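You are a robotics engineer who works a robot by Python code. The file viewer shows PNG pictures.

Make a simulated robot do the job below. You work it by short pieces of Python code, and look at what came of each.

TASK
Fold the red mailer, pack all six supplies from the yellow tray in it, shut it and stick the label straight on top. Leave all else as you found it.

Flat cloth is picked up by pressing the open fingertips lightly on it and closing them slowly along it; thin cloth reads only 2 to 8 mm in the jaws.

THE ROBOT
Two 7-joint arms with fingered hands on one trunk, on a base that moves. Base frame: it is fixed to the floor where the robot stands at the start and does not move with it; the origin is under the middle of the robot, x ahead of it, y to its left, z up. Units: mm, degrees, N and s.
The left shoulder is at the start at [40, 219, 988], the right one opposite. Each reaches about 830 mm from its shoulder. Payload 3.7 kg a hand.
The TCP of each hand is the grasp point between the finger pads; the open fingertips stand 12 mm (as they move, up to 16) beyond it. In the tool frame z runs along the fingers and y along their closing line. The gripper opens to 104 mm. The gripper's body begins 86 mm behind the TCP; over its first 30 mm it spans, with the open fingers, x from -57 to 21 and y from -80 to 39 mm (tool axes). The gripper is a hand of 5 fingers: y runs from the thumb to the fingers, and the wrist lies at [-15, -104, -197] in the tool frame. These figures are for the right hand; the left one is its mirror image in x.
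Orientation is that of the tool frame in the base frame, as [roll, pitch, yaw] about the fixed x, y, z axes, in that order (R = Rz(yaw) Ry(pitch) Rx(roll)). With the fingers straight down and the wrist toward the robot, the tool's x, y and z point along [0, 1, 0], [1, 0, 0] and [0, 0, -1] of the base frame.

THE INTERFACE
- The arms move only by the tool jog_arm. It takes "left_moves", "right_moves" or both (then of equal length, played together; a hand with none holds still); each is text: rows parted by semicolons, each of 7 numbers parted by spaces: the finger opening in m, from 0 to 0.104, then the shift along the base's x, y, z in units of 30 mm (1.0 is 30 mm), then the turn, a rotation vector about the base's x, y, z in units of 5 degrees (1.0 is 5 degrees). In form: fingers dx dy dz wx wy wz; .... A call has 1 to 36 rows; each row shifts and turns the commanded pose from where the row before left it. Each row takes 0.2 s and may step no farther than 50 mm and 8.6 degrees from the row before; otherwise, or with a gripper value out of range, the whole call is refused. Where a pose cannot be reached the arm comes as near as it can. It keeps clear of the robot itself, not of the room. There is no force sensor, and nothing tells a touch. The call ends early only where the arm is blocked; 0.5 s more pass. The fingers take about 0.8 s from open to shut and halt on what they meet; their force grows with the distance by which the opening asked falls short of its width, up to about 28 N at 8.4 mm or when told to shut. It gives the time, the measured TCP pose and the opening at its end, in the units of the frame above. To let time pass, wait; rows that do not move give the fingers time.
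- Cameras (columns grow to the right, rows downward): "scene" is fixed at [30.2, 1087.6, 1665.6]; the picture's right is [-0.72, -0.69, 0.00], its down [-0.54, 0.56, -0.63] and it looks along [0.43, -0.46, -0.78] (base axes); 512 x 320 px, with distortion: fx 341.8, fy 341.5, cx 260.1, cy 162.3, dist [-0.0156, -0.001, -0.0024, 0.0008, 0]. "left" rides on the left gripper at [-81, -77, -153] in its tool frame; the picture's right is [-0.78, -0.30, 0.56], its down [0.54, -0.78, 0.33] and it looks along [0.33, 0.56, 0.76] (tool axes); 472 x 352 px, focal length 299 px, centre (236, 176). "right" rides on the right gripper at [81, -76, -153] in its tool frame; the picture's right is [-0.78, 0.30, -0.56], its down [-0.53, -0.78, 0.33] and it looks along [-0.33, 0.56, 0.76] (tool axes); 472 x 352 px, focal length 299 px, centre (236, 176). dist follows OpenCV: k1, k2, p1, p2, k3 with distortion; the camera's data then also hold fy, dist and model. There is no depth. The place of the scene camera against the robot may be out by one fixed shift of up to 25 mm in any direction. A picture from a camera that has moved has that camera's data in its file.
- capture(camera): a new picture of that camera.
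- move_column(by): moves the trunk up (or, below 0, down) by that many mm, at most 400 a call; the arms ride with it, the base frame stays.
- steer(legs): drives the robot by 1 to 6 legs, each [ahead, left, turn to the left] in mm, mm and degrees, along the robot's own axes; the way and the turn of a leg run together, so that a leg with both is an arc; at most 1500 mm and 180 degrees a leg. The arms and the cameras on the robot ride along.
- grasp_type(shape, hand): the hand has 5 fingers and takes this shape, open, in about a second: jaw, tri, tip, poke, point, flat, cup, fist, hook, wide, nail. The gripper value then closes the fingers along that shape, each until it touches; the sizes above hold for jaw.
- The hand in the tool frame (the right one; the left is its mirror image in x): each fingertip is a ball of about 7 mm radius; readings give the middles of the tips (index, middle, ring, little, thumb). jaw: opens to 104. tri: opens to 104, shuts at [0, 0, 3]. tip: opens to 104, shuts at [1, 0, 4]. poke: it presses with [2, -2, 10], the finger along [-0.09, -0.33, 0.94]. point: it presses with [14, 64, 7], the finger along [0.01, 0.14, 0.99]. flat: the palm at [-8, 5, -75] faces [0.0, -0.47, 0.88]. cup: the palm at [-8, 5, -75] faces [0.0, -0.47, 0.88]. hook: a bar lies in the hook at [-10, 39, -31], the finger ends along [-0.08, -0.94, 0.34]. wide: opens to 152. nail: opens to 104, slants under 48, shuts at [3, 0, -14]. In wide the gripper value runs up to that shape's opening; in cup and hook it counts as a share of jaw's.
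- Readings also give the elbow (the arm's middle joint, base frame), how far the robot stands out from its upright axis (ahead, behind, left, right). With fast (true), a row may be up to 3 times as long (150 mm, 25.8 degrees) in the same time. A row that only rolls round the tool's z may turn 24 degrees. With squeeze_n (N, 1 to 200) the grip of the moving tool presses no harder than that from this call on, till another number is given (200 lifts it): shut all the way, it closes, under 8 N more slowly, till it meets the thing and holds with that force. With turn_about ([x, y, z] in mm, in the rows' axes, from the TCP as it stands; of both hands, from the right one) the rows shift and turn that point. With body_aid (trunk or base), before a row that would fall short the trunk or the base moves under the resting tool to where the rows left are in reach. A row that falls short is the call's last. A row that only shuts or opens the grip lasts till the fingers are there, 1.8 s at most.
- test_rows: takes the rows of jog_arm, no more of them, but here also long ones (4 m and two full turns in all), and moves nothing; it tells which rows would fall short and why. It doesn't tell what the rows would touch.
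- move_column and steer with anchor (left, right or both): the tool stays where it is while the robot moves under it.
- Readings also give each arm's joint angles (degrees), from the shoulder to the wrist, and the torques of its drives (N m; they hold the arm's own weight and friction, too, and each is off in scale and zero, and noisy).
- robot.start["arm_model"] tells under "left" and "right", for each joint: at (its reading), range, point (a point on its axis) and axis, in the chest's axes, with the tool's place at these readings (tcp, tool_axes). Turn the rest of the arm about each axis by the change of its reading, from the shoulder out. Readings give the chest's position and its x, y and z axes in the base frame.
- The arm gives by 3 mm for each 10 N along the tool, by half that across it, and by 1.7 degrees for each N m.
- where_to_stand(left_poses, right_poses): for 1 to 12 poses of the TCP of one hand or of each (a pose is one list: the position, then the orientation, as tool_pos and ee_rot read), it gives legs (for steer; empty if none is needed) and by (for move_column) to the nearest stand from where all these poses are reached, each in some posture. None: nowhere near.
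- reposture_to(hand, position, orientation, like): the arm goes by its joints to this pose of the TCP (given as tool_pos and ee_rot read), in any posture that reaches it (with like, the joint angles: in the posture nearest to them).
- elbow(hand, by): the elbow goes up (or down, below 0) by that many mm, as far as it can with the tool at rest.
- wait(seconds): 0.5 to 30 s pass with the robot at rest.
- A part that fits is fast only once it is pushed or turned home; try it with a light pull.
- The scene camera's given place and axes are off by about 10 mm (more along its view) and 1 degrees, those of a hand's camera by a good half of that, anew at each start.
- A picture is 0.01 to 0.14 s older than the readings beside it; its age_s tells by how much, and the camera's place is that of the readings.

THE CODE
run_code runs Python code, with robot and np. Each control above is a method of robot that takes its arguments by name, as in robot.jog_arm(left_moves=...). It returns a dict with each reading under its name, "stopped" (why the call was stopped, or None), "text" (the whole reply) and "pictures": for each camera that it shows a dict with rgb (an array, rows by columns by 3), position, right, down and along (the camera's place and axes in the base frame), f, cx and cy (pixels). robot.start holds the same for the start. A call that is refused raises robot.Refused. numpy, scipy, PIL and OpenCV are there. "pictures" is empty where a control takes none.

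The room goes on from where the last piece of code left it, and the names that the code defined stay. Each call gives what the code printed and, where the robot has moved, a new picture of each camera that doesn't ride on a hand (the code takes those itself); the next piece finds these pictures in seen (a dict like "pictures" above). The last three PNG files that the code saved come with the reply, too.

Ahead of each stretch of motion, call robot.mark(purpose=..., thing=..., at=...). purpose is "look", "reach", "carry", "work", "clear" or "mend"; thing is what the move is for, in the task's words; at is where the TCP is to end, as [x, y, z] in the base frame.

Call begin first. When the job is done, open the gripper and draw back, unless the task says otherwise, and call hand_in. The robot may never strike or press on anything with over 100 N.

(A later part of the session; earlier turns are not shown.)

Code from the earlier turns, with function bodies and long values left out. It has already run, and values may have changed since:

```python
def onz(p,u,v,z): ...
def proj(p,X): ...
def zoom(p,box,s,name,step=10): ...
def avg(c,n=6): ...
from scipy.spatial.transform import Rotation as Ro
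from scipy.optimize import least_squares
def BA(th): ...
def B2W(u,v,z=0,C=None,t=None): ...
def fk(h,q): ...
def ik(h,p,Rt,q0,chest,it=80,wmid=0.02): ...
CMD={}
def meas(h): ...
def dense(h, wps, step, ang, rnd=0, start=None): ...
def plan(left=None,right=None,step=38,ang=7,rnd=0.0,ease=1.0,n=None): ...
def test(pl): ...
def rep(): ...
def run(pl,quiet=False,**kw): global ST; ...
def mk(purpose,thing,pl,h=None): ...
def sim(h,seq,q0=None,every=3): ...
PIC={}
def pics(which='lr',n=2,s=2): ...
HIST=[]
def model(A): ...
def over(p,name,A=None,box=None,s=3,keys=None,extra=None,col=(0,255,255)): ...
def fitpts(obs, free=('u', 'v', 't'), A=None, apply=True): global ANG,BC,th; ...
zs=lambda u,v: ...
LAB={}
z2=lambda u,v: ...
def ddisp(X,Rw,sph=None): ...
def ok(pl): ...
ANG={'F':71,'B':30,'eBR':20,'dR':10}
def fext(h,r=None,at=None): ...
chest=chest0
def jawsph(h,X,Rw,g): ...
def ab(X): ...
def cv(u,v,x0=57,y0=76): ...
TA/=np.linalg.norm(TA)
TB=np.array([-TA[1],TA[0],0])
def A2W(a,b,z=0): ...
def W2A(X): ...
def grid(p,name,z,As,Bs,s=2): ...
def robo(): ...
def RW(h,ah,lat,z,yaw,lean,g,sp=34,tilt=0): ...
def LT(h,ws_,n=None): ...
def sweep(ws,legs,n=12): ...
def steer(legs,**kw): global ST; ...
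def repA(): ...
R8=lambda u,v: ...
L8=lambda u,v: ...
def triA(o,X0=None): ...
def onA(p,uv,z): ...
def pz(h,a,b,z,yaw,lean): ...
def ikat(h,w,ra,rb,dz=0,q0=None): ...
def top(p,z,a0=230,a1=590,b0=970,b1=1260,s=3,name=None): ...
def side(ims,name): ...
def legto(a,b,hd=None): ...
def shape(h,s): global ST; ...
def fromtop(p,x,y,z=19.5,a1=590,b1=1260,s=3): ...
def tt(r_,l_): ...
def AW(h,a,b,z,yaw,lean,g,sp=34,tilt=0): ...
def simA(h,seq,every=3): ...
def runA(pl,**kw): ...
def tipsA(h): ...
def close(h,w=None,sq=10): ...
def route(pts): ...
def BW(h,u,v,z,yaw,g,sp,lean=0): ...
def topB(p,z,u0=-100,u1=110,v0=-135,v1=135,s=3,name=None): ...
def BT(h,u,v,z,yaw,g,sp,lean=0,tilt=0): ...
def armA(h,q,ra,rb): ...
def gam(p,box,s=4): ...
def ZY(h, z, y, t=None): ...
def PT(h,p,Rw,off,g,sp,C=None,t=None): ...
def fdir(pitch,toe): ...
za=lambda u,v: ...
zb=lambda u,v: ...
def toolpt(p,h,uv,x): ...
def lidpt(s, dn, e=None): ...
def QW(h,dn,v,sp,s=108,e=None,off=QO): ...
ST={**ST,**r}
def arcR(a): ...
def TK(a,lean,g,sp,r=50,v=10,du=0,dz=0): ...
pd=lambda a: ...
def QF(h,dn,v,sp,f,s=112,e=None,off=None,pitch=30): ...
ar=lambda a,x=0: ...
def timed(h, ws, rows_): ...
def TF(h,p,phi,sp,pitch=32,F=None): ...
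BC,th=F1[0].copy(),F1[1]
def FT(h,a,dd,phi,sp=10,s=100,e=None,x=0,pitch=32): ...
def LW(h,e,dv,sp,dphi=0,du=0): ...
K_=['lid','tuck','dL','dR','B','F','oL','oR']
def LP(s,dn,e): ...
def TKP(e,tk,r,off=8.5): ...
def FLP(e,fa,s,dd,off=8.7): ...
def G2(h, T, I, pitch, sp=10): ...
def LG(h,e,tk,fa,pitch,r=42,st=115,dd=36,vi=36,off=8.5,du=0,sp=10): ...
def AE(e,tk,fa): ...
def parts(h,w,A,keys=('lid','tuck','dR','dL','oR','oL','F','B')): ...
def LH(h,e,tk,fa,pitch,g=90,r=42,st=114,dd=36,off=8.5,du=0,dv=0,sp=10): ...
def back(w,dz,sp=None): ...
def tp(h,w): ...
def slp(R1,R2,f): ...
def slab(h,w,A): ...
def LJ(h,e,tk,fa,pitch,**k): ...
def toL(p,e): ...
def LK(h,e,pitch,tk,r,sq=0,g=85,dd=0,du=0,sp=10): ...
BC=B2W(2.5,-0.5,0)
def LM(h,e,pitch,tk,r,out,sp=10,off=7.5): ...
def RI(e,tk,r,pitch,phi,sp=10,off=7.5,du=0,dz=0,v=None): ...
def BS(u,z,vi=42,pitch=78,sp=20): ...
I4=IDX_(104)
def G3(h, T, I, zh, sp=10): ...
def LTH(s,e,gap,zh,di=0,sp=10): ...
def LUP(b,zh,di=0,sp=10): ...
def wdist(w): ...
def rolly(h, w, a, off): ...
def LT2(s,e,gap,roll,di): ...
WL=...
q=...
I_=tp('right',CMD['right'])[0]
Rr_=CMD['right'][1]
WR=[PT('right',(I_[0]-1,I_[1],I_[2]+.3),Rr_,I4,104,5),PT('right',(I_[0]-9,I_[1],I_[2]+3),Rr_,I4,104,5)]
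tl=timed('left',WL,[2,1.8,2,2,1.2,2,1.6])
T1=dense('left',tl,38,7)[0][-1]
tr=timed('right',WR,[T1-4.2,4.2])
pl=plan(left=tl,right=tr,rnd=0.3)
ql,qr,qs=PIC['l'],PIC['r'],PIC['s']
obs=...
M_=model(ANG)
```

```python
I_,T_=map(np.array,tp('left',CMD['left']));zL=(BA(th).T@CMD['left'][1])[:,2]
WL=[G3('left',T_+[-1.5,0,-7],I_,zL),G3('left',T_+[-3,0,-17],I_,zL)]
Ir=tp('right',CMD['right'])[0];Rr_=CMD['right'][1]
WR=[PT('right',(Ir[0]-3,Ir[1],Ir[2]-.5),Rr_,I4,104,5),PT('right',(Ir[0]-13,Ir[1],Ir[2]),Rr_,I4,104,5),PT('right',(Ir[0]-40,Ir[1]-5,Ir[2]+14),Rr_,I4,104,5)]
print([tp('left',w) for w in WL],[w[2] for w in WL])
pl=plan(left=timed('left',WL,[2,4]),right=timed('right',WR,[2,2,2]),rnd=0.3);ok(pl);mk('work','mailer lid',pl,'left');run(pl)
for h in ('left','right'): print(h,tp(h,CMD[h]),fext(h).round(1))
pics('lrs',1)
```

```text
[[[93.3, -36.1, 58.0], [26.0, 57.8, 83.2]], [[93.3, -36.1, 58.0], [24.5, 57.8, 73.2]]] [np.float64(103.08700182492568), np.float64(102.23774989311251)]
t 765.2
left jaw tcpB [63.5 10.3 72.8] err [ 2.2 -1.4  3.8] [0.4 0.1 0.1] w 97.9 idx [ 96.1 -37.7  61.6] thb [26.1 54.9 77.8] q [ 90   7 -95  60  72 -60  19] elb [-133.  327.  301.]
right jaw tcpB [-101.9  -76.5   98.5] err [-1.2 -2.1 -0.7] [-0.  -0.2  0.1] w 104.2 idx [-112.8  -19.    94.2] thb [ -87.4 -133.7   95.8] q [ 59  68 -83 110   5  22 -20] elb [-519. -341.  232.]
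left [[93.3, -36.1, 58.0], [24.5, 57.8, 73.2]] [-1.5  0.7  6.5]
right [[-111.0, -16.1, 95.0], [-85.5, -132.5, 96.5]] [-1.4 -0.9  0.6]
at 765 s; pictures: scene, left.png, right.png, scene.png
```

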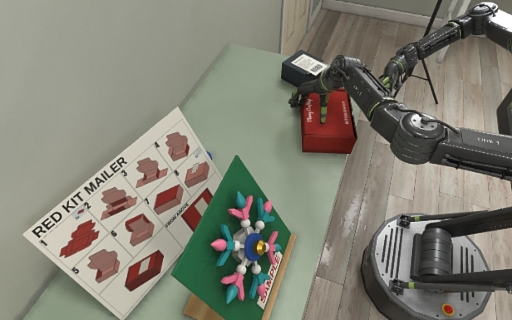

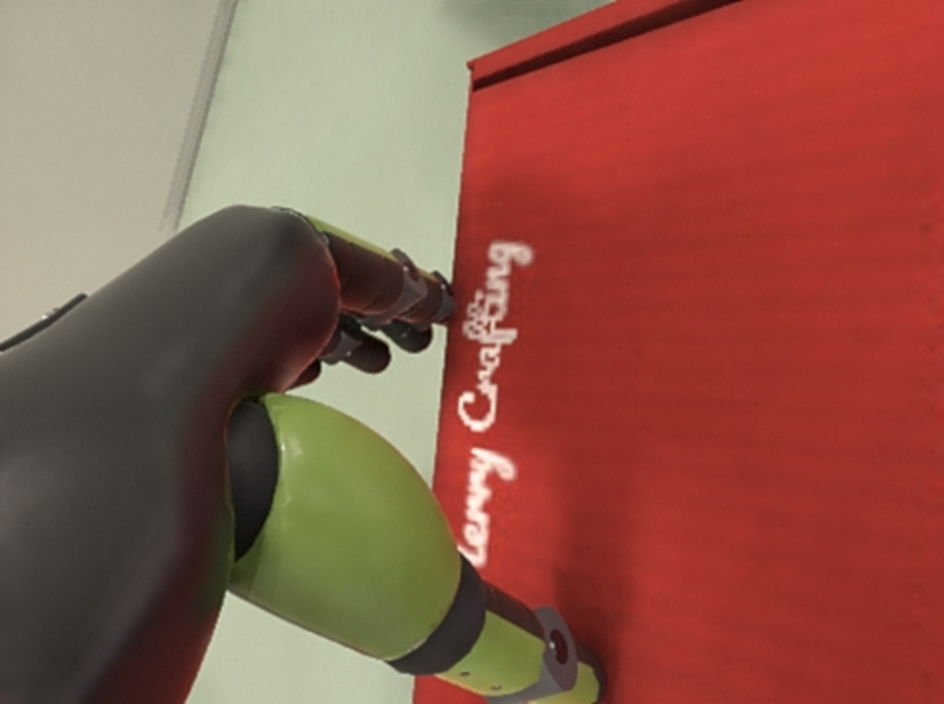

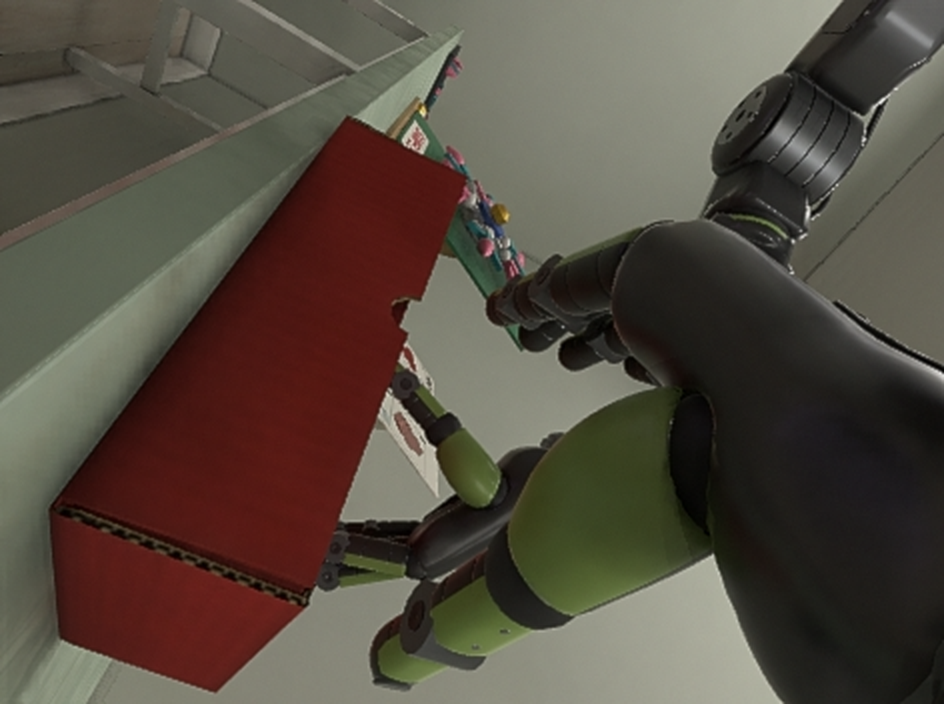

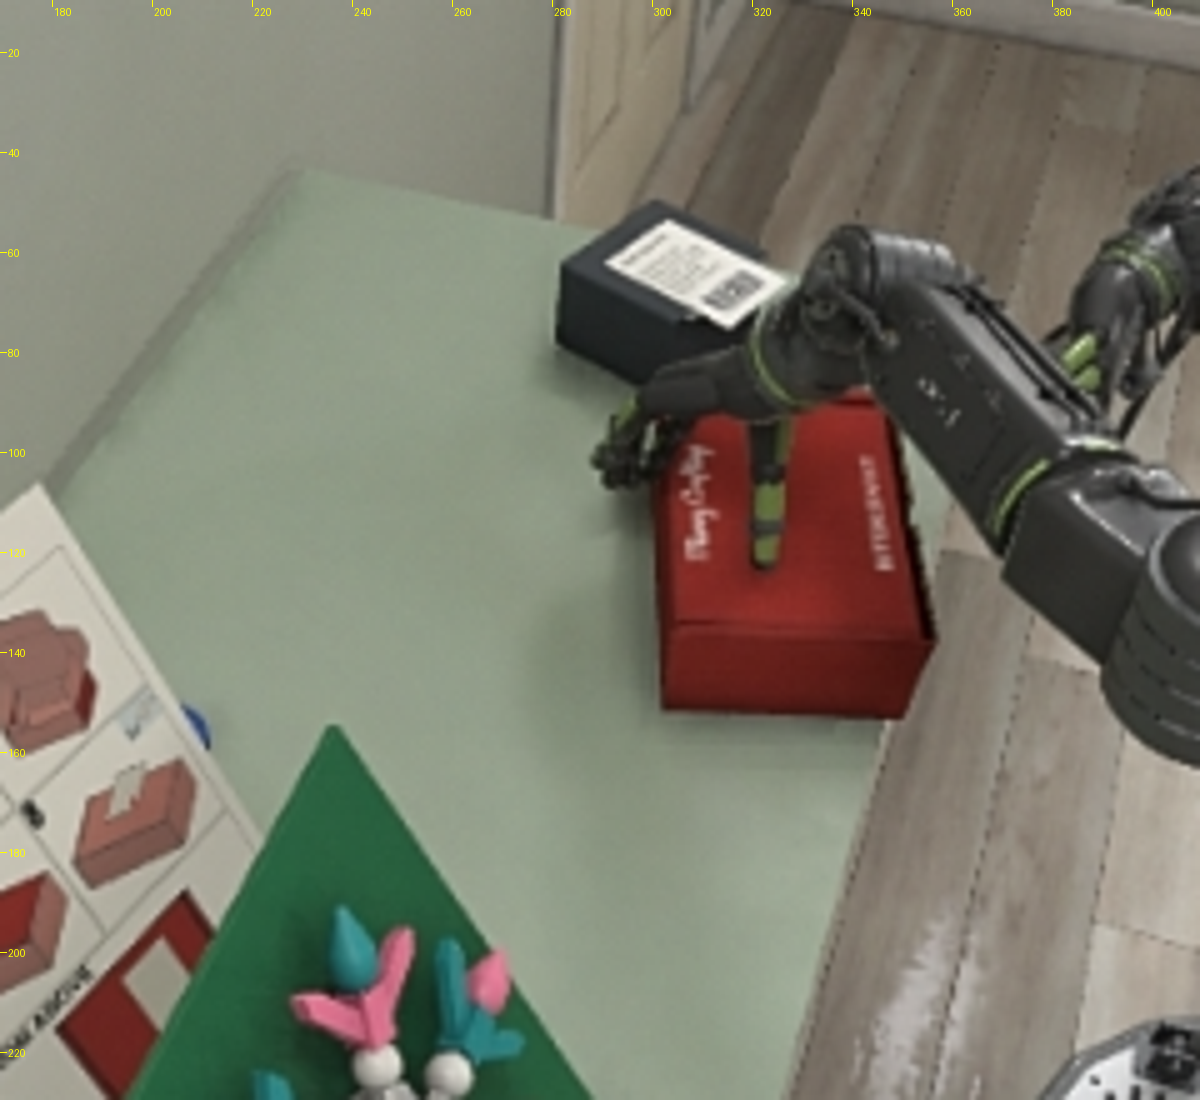

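```python
ql,qr,qs=PIC['l'],PIC['r'],PIC['s'];ANG.update(lid=91,tuck=88)
obs=[(qr,k,z2(*uv)) for k,uv in[(('F',1),(311,592)),(('F',7),(466,180)),(('F',8),(348,118)),(('F',0),(62,503)),(('F',2),(405,332)),(('F',6),(419,300)),((78,-118,72),(217,692)),((78,-118,-1.5),(60,637))]]
obs+=[(ql,k,z2(*uv)) for k,uv in[(('B',1),(470,66))]]
obs+=[(qs,k,zs(*uv)) for k,uv in[(('lid',2),(917,621)),(('base',2),(662,708)),(('base',1),(903,718)),(('F',7),(934,638))]]
fitpts(obs,free=('u','v','t','B','F','lid'),apply=True)
print(W2A(BC),180-ANG['B']-ANG['lid'],[W2A(B2W(u,v)).round() for u,v in((-78,118),(-78,-118))]);rep()
s8=avg('scene',4);zoom(s8,(20,100,230,320),6,'a.png',20)
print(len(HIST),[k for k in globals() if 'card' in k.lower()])
```

```text
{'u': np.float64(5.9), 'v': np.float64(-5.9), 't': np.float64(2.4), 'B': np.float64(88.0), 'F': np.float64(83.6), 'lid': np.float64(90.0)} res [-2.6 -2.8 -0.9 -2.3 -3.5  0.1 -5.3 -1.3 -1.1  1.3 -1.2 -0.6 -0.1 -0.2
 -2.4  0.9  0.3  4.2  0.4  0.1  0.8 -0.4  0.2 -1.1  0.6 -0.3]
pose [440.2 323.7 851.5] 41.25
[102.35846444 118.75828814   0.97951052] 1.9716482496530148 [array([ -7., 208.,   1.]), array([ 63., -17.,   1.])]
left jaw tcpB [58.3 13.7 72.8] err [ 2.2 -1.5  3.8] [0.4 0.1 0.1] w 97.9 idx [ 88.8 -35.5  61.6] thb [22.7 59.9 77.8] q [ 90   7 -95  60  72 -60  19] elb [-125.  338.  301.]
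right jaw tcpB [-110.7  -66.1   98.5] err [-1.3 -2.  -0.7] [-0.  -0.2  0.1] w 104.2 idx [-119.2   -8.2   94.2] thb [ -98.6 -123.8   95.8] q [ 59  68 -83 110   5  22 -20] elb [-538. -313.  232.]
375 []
at 765 s; pictures: a.png
```

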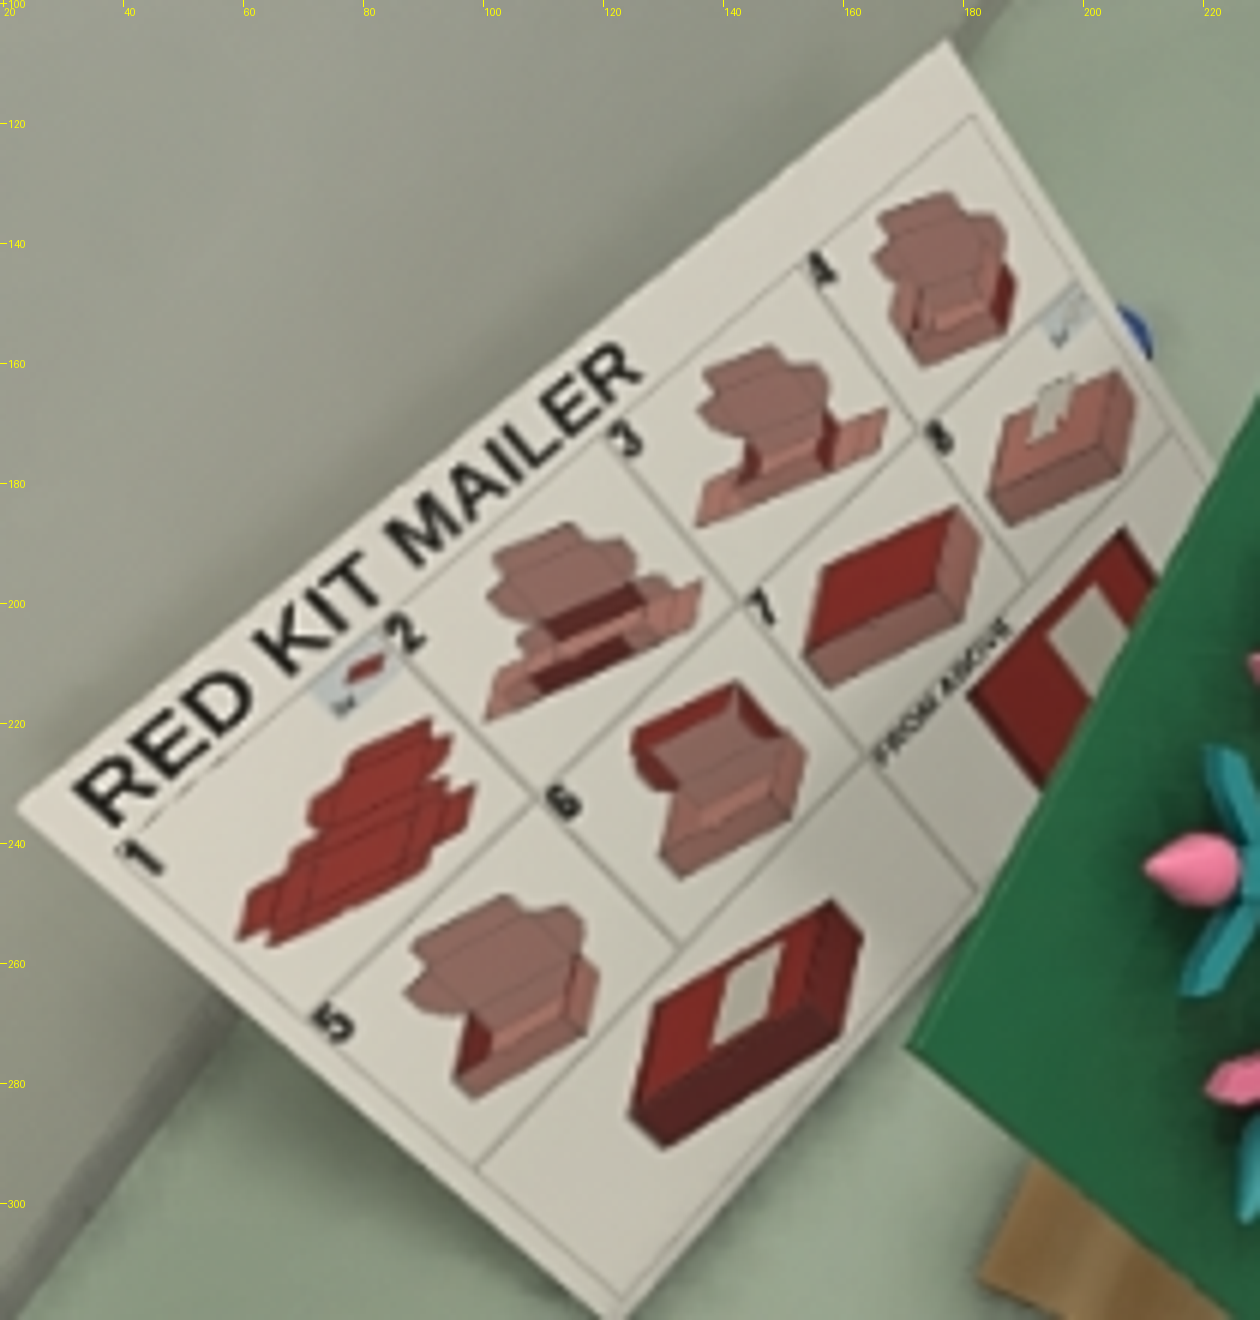

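```python
print(LAB)
LF=(np.array([578.5,205.8,927.6])+[581.6,128.8,925.8])/2;hL=np.radians(1.4)
def PU(head,pitch=0,about=None):
    # thumb-up right hand: fingers along the heading, closing line down; pitch about the horizontal axis square to 'about'
    hd=np.radians(head);z=np.array([np.cos(hd),np.sin(hd),0]);y=np.array([0,0,-1.]);R_=np.stack([np.cross(y,z),y,z],1);a=np.radians(head if about is None else about)
    return Ro.from_rotvec(np.array([-np.sin(a),np.cos(a),0])*np.radians(pitch)).as_matrix()@R_
def boxclr(h,w,C=None,t=None):
    C=BC if C is None else C;t=th if t is None else t;S=jawsph(h,w[0],w[1],w[2]);X=(np.array([p for p,_ in S])-C)@BA(t);r_=np.array([r for _,r in S])
    return round((np.linalg.norm(np.maximum(0,np.maximum(np.array([-86,-119,-2])-X,X-np.array([83,119,73]))),axis=1)-r_).min())
for head in(1.4,12,24):
    Rg=PU(head);gp=LF+np.array([np.cos(hL),np.sin(hL),0])*9
    for dz in(0,25,50):
        w=(gp-Rg[:,2]*dz,Rg,36);q,er,ps=ik('right',w[0],w[1],ST['right_joint angles'],chest())
        print(head,dz,boxclr('right',w),boxclr('right',w,BC+15*TA+30*TB),boxclr('right',w,BC+15*TA+55*TB),'tab',round(min(p[2]-r for p,r in jawsph('right',*w))-850.5),q.round(),round(er),W2A(ps[3]).round(),W2A(ps[5]).round())
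```

```text
{'BL': array([693.59833322, 208.48564325, 928.31092813]), 'BR': array([696.78752693, 131.68513022, 929.5744209 ]), 'FR': array([581.60264365, 128.77575802, 925.80750582]), 'FL': array([578.47933884, 205.78440111, 927.5683011 ])}
1.4 0 -2 19 41 tab 21 [ 75.  35. -91.  91.  23. -76. -89.] 0 [-174. -226.  232.] [ -1.   5. 181.]
1.4 25 -15 5 26 tab 21 [ 75.  36. -92.  97.  23. -80. -86.] 0 [-177. -231.  232.] [-24.  14. 181.]
1.4 50 -16 -9 16 tab 21 [ 75.  36. -94. 102.  22. -84. -83.] 0 [-179. -233.  233.] [-47.  24. 181.]
12 0 6 28 52 tab 21 [ 74.  41. -90.  96.  23. -66. -97.] 0 [-195. -255.  231.] [-14. -29. 181.]
12 25 -6 18 43 tab 21 [ 73.  43. -90. 102.  21. -70. -94.] 0 [-202. -263.  230.] [-39. -24. 181.]
12 50 -15 13 38 tab 21 [ 72.  45. -90. 107.  20. -74. -92.] 0 [-209. -270.  228.] [-63. -19. 181.]
24 0 19 43 67 tab 21 [  75.   48.  -91.   98.   26.  -53. -106.] 0 [-216. -281.  241.] [-22. -70. 181.]
24 25 11 37 62 tab 21 [  73.   50.  -91.  104.   24.  -56. -104.] 0 [-229. -293.  239.] [-47. -70. 181.]
24 50 7 40 64 tab 21 [  72.   53.  -90.  110.   22.  -58. -102.] 0 [-241. -303.  236.] [-72. -70. 181.]
at 765 s; pictures: none, as the robot has not moved
```

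```python
Dg=15*TA+40*TB;c=CMD['left'];Cn=BC+Dg
def LW(u,v,z,g,pitch=78,sp=20,C=None,t=None):
    C=BC if C is None else C;t=th if t is None else t;return (C+BA(t)@np.array([u,v,z],float),ZY('left',fdir(pitch,0),(0,1,0),t),g,sp)
wl=LW(-25,115,150,40,C=Cn,t=th-np.radians(3),sp=26)
WL=[(c[0]+Dg+[0,0,-1],c[1],c[2],9),(c[0]+Dg+[0,0,14]+BA(th)[:,0]*2,c[1],c[2],10),(c[0]+Dg+[0,0,48]+BA(th)@[-6,8,0],slp(c[1],wl[1],.2),95,20),wl]
Rg=PU(10);gp=LF+np.array([np.cos(hL),np.sin(hL),0])*9;r0=CMD['right'];r1=(gp-Rg[:,2]*65+[0,0,42],Rg,50,20)
WR=[((r0[0]+r1[0])/2+[0,-18,22],slp(r0[1],Rg,.5),80,20),r1]
pl=plan(left=WL,right=WR,rnd=0.4)
print([boxclr('right',w) for w in pl['right']],min(ddisp(None,None,jawsph('right',*w)) for w in pl['right']),[boxclr('left',w,Cn) for w in pl['left']]);sim('right',pl['right']);sim('left',pl['left']);test(pl)
```

```text
[23, 23, 19, 15, 13, 12, 12, 10, 9, 9, 1, 2, 3, 1, -2] 42 [-8, -9, -9, -9, -9, -6, -4, 2, 20, 32, 40, 47, 54, 61, 65]
   0 [ 61  68 -84 112  -2  19 -14] e0 elb [-537. -319.  236.] wr [-280. -202.  154.]
   3 [ 101   67 -121  117  -48    5   32] e0 elb [-519. -323.  318.] wr [-279. -190.  213.]
   5 [ 128   54 -147  120  -15   -6    4] e40 elb [-486. -297.  409.] wr [-269. -166.  260.]
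   6 [ 129   53 -147  121   23  -12  -35] e21 elb [-483. -295.  413.] wr [-270. -161.  263.]
   9 [ 85  59 -93 120  45 -53 -84] e0 elb [-475. -313.  284.] wr [-252. -125.  259.]
   12 [ 77  49 -87 116  31 -74 -90] e0 elb [-430. -292.  252.] wr [-223.  -84.  239.]
   14 [ 76  45 -88 112  25 -81 -92] e0 elb [-409. -279.  244.] wr [-207.  -67.  222.]
   0 [ 86   9 -88  62  67 -63  18] e0 elb [-125.  340.  282.] wr [ -9.  70. 276.]
   3 [ 82  11 -80  61  62 -66  13] e0 elb [-125.  352.  262.] wr [  6.  90. 275.]
   6 [ 82  12 -77  61  61 -67  10] e0 elb [-124.  358.  262.] wr [ 16. 101. 287.]
   9 [ 83  19 -74  71  69 -68  -1] e0 elb [-119.  398.  274.] wr [ 10. 139. 325.]
   12 [ 81  33 -70  87  81 -68 -18] e0 elb [-127.  477.  268.] wr [ -7. 219. 339.]
   14 [ 80  39 -67  93  89 -68 -29] e0 elb [-136.  510.  266.] wr [-13. 255. 346.]
TEST 15 every row is in reach
left fingertips at the last pose, as now bent (base frame): [[380.0, 393.0, 997.0], [394.0, 402.0, 1000.0], [406.0, 412.0, 1007.0], [413.0, 420.0, 1029.0], [311.0, 488.0, 999.0]]
right fingertips at the last pose, as now bent (base frame): [[529.0, 151.0, 910.0], [528.0, 168.0, 909.0], [522.0, 184.0, 909.0], [499.0, 195.0, 911.0], [528.0, 157.0, 1027.0]]
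at 765 s; pictures: scene
```

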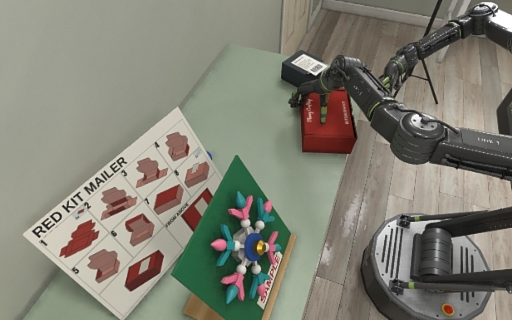

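```python
def jpath(h,w1,q1=None,n=8,g=None):
    q0=np.array(ST[h+'_joint angles'],float);ch=chest();q0=ik(h,CMD[h][0],CMD[h][1],q0,ch,it=12,wmid=0)[0];q1=ik(h,w1[0],w1[1],q1,ch,wmid=0)[0];out=[]
    for f in np.linspace(0,1,n+1)[1:]:
        x,Rr,_,_=fk(h,q0+(q1-q0)*f);out.append((ch[0]+ch[1]@x,ch[1]@Rr,CMD[h][2]+(w1[2]-CMD[h][2])*f,w1[3]))
    return out,q1
r1=(gp-Rg[:,2]*65+[0,0,50],Rg,50,20)
WR,q1=jpath('right',r1,[80,48,-95,112,25,-78,-95]);print(q1.round())
for w in WR: print(w[0].round(),boxclr('right',w),ddisp(None,None,jawsph('right',*w[:3])))
pl=plan(left=WL,right=WR,rnd=0.4);sim('right',pl['right'],every=2);test(pl)
```

```text
[ 80.  45. -92. 113.  27. -81. -90.]
[435. 213. 951.] 6 98
[465. 216. 951.] -2 81
[489. 214. 951.] -9 71
[507. 208. 952.] -9 66
[519. 199. 955.] -9 57
[526. 187. 959.] -9 44
[528. 172. 966.] -2 39
[525. 156. 977.] 6 43
   0 [ 58  66 -81 111   1  18 -19] e0 elb [-533. -316.  226.] wr [-277. -198.  146.]
   2 [ 62  63 -83 111  -6   4 -18] e0 elb [-515. -314.  227.] wr [-263. -181.  156.]
   4 [ 73  60 -94 111  -3 -10 -25] e0 elb [-489. -312.  247.] wr [-250. -162.  168.]
   6 [ 75  57 -95 112  10 -24 -45] e0 elb [-471. -308.  249.] wr [-238. -143.  180.]
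   8 [ 71  54 -88 112  18 -39 -63] e0 elb [-459. -301.  236.] wr [-228. -124.  192.]
   10 [ 69  51 -82 112  21 -54 -76] e0 elb [-446. -293.  225.] wr [-220. -106.  204.]
   12 [ 69  48 -81 113  23 -67 -85] e0 elb [-431. -286.  224.] wr [-214.  -88.  216.]
   14 [ 74  45 -84 113  24 -80 -93] e0 elb [-414. -280.  236.] wr [-209.  -71.  228.]
   15 [ 75  45 -86 113  25 -82 -94] e0 elb [-410. -279.  241.] wr [-207.  -67.  230.]
TEST 16 every row is in reach
left fingertips at the last pose, as now bent (base frame): [[380.0, 393.0, 997.0], [394.0, 402.0, 1000.0], [406.0, 412.0, 1007.0], [413.0, 420.0, 1029.0], [311.0, 487.0, 999.0]]
right fingertips at the last pose, as now bent (base frame): [[530.0, 151.0, 918.0], [528.0, 168.0, 917.0], [522.0, 184.0, 917.0], [499.0, 195.0, 919.0], [528.0, 156.0, 1035.0]]
at 765 s; pictures: scene
```

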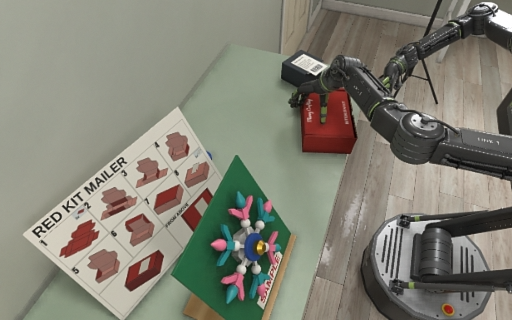

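```python
WR2=[(w[0]+np.array([0,-26,22])*np.sin(np.pi*f)**.6,w[1],max(50,104-100*f),20) for w,f in zip(WR,np.linspace(0,1,9)[1:]*.9999)]
pl=plan(left=WL,right=WR2,rnd=0.4);cl_=[boxclr('right',w) for w in pl['right']];print(cl_,min(ddisp(None,None,jawsph('right',*w)) for w in pl['right']));sim('right',pl['right'],every=2)
assert min(cl_)>3
ok(pl);mk('carry','mailer',pl,'left');run(pl);pics('lrs',2)
```

```text
[23, 18, 18, 17, 16, 13, 11, 9, 8, 9, 9, 13, 15, 15, 9, 6] 42
   0 [ 58  67 -81 111   1  18 -18] e0 elb [-537. -317.  229.] wr [-279. -201.  149.]
   2 [ 64  67 -84 113  -8   6 -14] e0 elb [-530. -319.  240.] wr [-274. -194.  170.]
   4 [  80   65 -100  114   -6   -8  -19] e0 elb [-509. -320.  270.] wr [-265. -180.  187.]
   6 [  82   62 -100  115   13  -22  -44] e0 elb [-494. -317.  274.] wr [-255. -163.  201.]
   8 [ 75  59 -90 115  23 -37 -64] e0 elb [-482. -312.  256.] wr [-245. -144.  213.]
   10 [ 72  55 -83 115  25 -53 -77] e0 elb [-465. -304.  241.] wr [-235. -123.  222.]
   12 [ 71  51 -81 115  25 -67 -86] e0 elb [-444. -295.  235.] wr [-224. -100.  229.]
   14 [ 74  46 -84 113  25 -79 -93] e0 elb [-417. -283.  239.] wr [-211.  -74.  231.]
   15 [ 76  45 -86 113  25 -82 -94] e0 elb [-410. -279.  243.] wr [-208.  -67.  230.]
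t 769.0
left jaw tcpB [  9.2 149.5 150.5] err [ 1.8 -0.3  0.5] [ 0.1 -0.  -0.2] w 39.2 idx [  2.5 124.2 145.1] thb [  9.6 173.4 148.6] q [ 90  41 -82  93  96 -60 -29] elb [-135.  520.  308.]
right jaw tcpB [ -45.9 -183.3  124.3] err [ 0.9 -1.3 -1.1] [ 0.2 -0.  -0.1] w 49.4 idx [ -45.3 -190.3   92.2] thb [ -43.6 -185.2  157.2] q [ 106   39 -125  113   34  -69  -71] elb [-388. -259.  363.]
at 769 s; pictures: scene, left.png, right.png, scene.png
```

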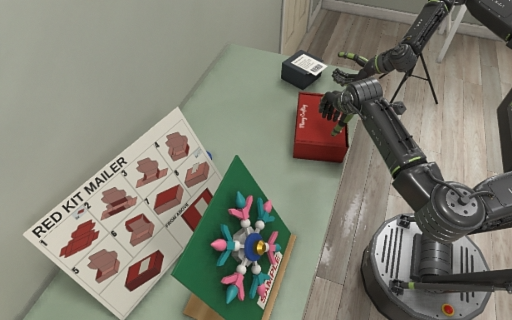

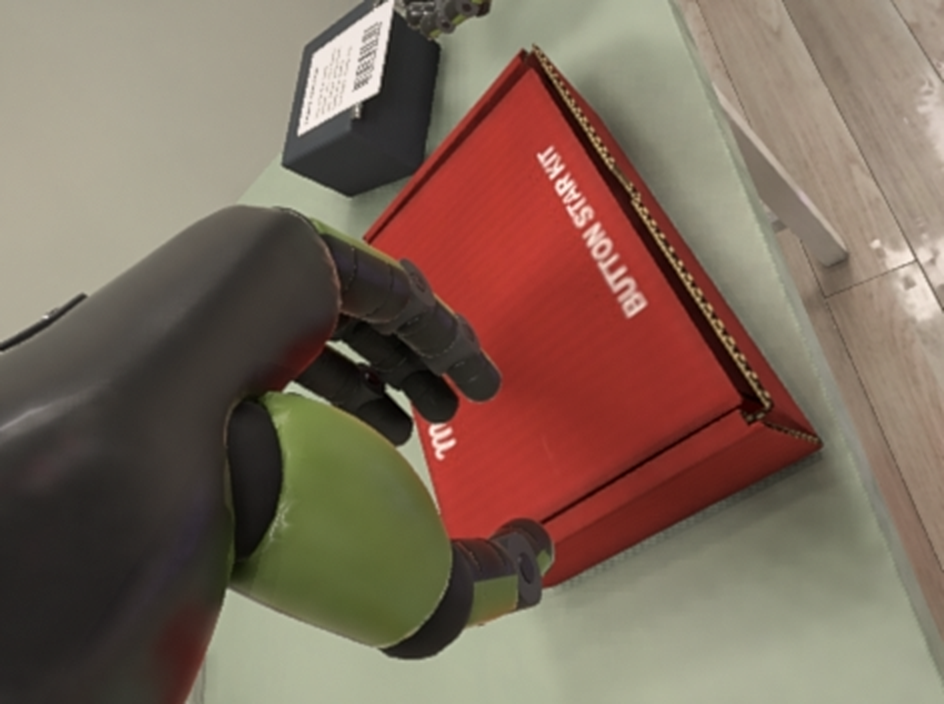

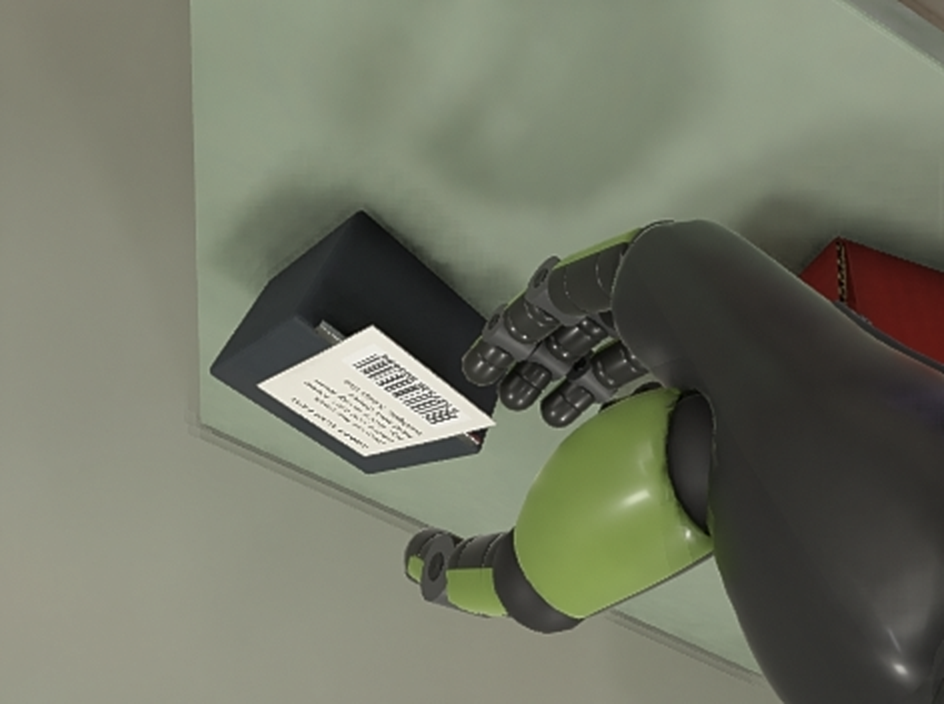

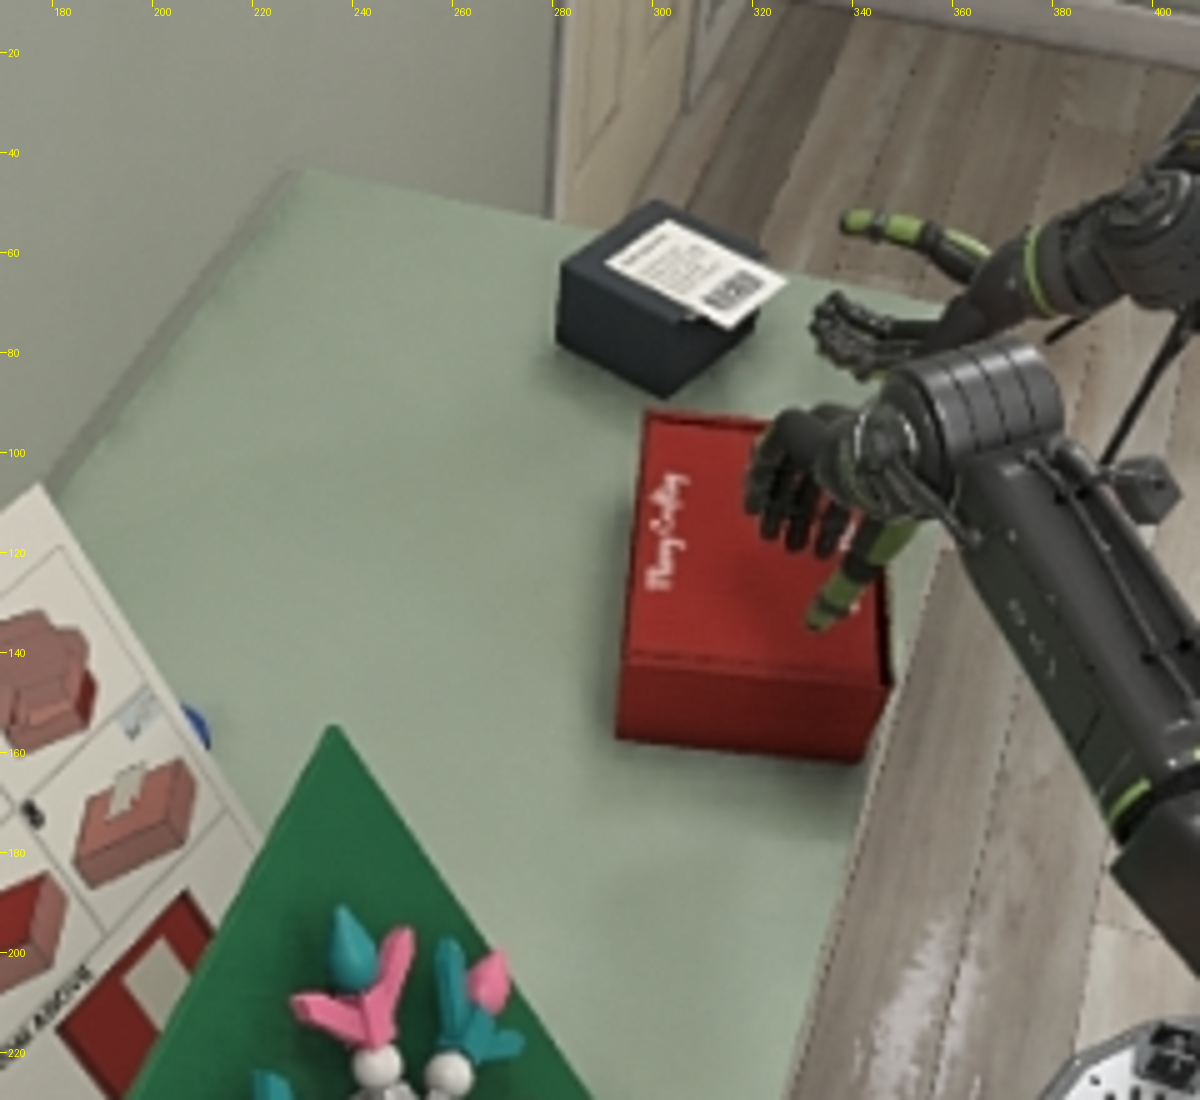

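```python
ql,qr,qs=PIC['l'],PIC['r'],PIC['s']
obs=[(ql,k,z2(*uv)) for k,uv in[((-78,-118,72),(525,49)),(('F',1),(536,47)),(('F',7),(768,407)),((-79,118,-1),(821,445)),((-78,117,72),(750,421)),((79,-116,72),(363,238))]]
obs+=[(qr,k,z2(*uv)) for k,uv in[((-79,-118,-1),(840,239))]]
obs+=[(qs,k,zs(*uv)) for k,uv in[((79,-117,72),(645,410)),((79,118,-1),(616,737)),((-79,118,-1),(860,762)),(('F',7),(891,685))]]
fitpts(obs,free=('u','v','t','F'),apply=True);print(W2A(BC),[W2A(B2W(u,v)).round() for u,v in((-78,118),(-78,-118))])
lo={'FR':[(qr,z2(373,325)),(qs,zs(788,282))],'FL':[(qr,z2(496,426)),(ql,z2(380,92)),(qs,zs(729,326))],'BL':[(qr,z2(364,457)),(ql,z2(298,135)),(qs,zs(605,263))],'BR':[(qr,z2(257,385)),(ql,z2(313,55)),(qs,zs(668,221))]}
for k,o in lo.items():
    s_=least_squares(lambda X:np.concatenate([proj(p,X)-uv for p,uv in o]),LAB[k]);print(k,s_.x.round(1),s_.fun.round(1),LAB[k].round(1),(proj(qr,LAB[k])-o[0][1]).round(1))
zoom(qr,(90,90,290,260),6,'a.png',10);zoom(ql,(120,0,420,260),4,'b.png',10)
```

```text
{'u': np.float64(23.4), 'v': np.float64(35.1), 't': np.float64(-5.8), 'F': np.float64(82.5)} res [-0.4 -0.1  1.3 -0.1 -0.6 -0.1  0.2 -0.2  0.6  0.7 -0.2  1.3 -0.7 -3.7
 -0.1  0.1 -1.5  0.1 -0.1  0.5 -0.2  0.5]
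pose [434.7 365.5 851.5] 35.41
[114.13199248 159.26675813   0.97951052] [array([ 14., 259.,   1.]), array([62., 28.,  1.])]
FR [582.8 128.8 924.1] [-0.  0.  0.  0.] [581.6 128.8 925.8] [-0.   1.1]
FL [579.  204.7 926.1] [ 0.5 -0.8 -1.5 -0.2  0.2  0.3] [578.5 205.8 927.6] [1.3 1.1]
BL [693.  207.5 927.1] [ 0.  -0.2 -0.3  0.1  0.3  0.1] [693.6 208.5 928.3] [-0.   1.2]
BR [695.8 131.3 926. ] [-0.1  0.1  0.3  0.  -0.1 -0.1] [696.8 131.7 929.6] [-1.8  3.2]
at 769 s; pictures: a.png, b.png
```

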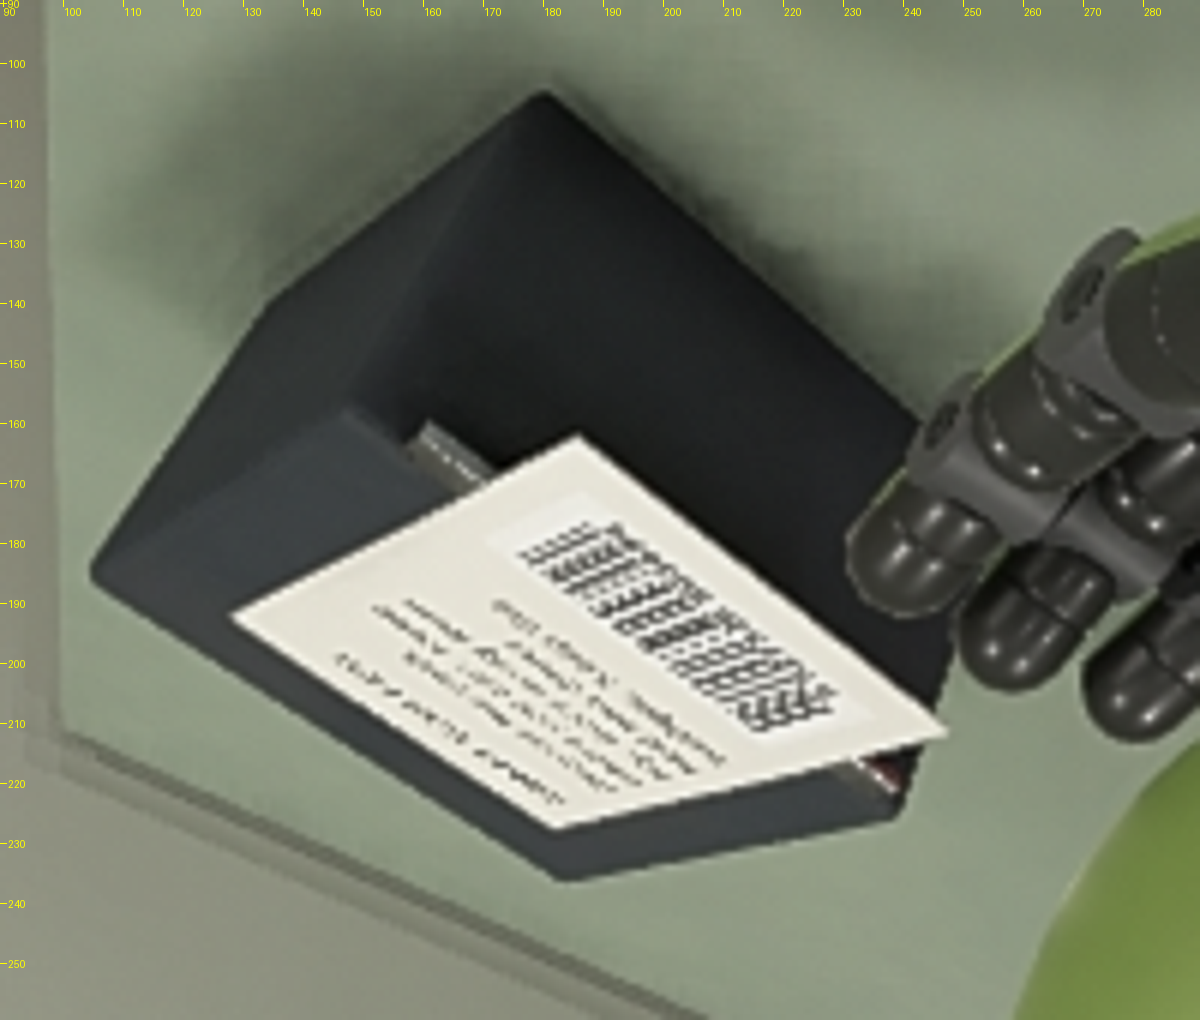

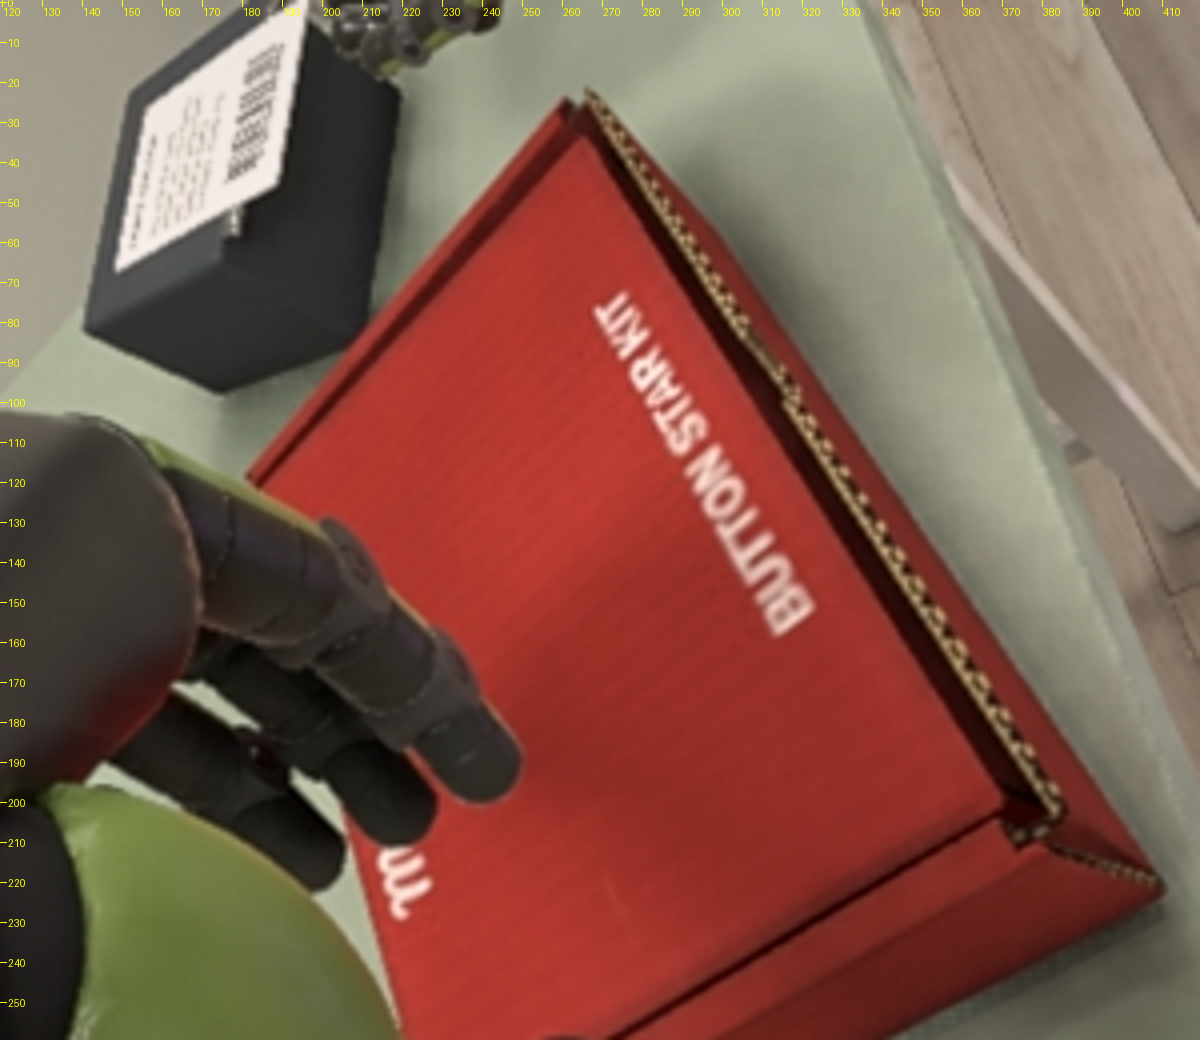

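```python
print(onz(qr,160,160,924).round(1),onz(qr,238.5,221,924).round(1))
LF=np.array([580.9,166.8,925.4]);dL_=np.array([np.cos(hL),np.sin(hL),0]);Rg=PU(8);gp=LF+dL_*7.5+[0,0,.8];c=CMD['right']
e_=meas('right')[0]-c[0];print(e_.round(1))
WR=[(gp-Rg[:,2]*42+[0,0,12],Rg,36,16),(gp-Rg[:,2]*24+[0,0,1],Rg,30,12),(gp-e_*.7,Rg,28,9)]
pl=plan(right=WR,rnd=0.4);print([boxclr('right',w) for w in pl['right']],[(w[0].round().tolist(),round(w[2])) for w in pl['right']])
ok(pl);mk('reach','label',pl);run(pl);print(meas('right')[0].round(1),gp.round(1));pics('lr',1)
```

```text
[605.6 116.2 924. ] [605.9 218.4 924. ]
[ 1.5 -0.4 -1.1]
[33, 28, 26, 27, 29, 32, 35, 39, 40] [([529.0, 157.0, 971.0], 48), ([535.0, 158.0, 958.0], 43), ([542.0, 160.0, 946.0], 39), ([550.0, 162.0, 937.0], 35), ([559.0, 163.0, 931.0], 32), ([568.0, 164.0, 927.0], 30), ([575.0, 165.0, 927.0], 29), ([583.0, 167.0, 927.0], 28), ([587.0, 167.0, 927.0], 28)]
t 772.1
left jaw tcpB [-25.7 112.5 150.7] err [1.9 0.1 0.7] [ 0.1 -0.1 -0.2] w 39.5 idx [-29.4  85.2 145.9] thb [-26.1 140.7 147.3] q [ 90  41 -82  93  96 -60 -29] elb [-208.  466.  307.]
right jaw tcpB [   9.  -252.1   75.3] err [-0.6 -2.1 -0.2] [ 0.   0.1 -0.2] w 28.1 idx [   9.5 -259.4   54.7] thb [  11.7 -253.1   97.7] q [  98   34 -125   95   32  -60  -72] elb [-349. -317.  330.]
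[588.1 165.2 926.8] [588.4 167.  926.2]
at 772 s; pictures: scene, left.png, right.png
```

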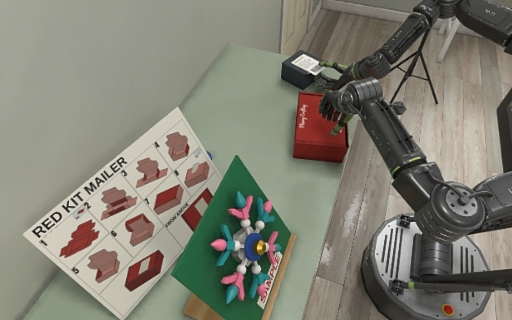

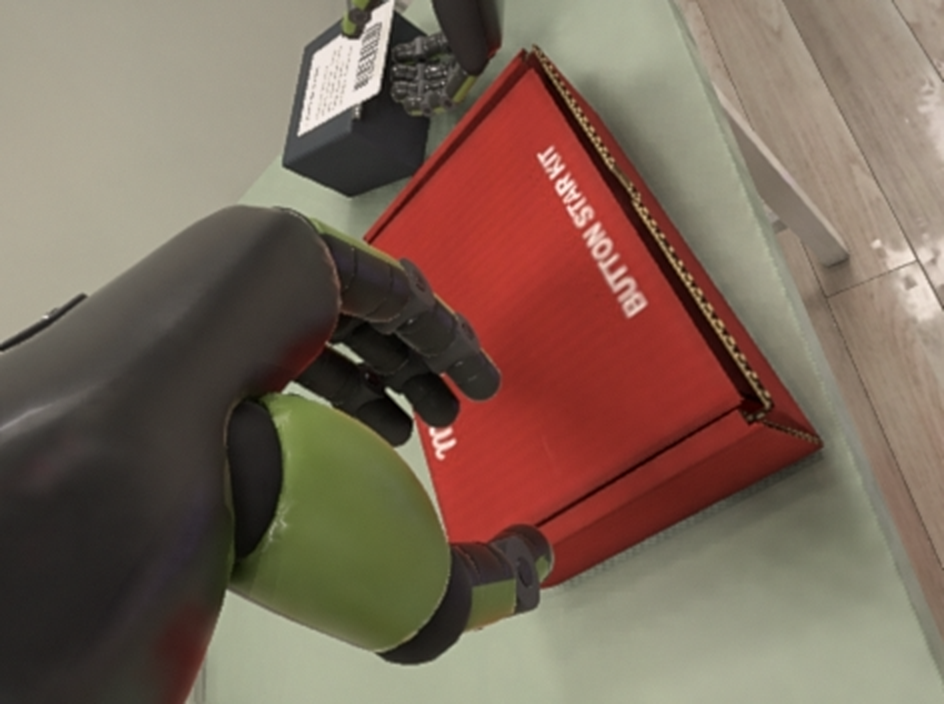

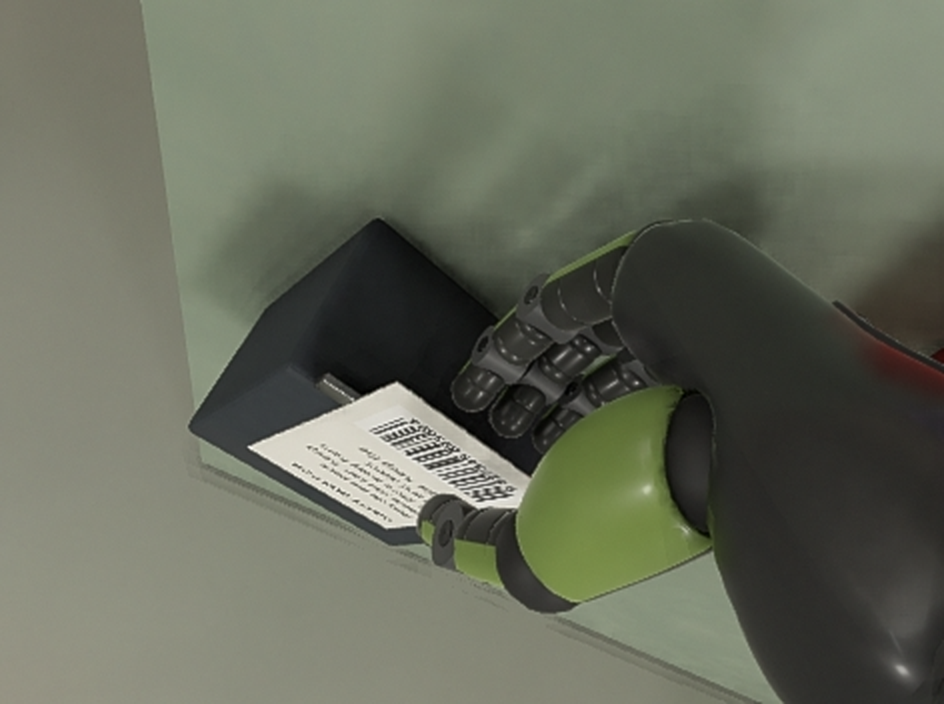

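```python
qr2=PIC['r']
for k,uv in(('FR',(396,381)),('BR',(248,446)),('BL',(390,529))):
    o=lo[k]+[(qr2,z2(*uv))];s_=least_squares(lambda X:np.concatenate([proj(p,X)-uv_ for p,uv_ in o]),LAB[k]);print(k,s_.x.round(1),s_.fun.round(1))
mk('reach','label',{'right':[CMD['right']]});close('right',sq=10);print(ST['right_fingertips']);pics('lrs',1)
```

```text
FR [582.4 128.7 925.1] [-0.3  0.7  0.2 -0.2  0.2 -0.5]
BR [695.4 131.7 926.3] [ 0.2  0.5  0.2 -0.  -0.1 -0.1 -0.2 -0.3]
BL [691.5 208.2 927.5] [ 1.1  0.3 -0.2  0.1  0.5  0.2 -0.9 -0.2]
w 0.0 [[175.0, -91.2, 70.5], [180.1, -75.0, 69.9], [175.3, -84.8, 83.1]] [-2.4  1.5  1.2]
[[6.1, 6.2, 4.0], [-10.9, 6.8, 4.4], [-26.6, 1.1, 1.4], [-43.3, 3.2, -11.9], [-0.2, -6.4, 2.5]]
at 774 s; pictures: scene, left.png, right.png, scene.png
```

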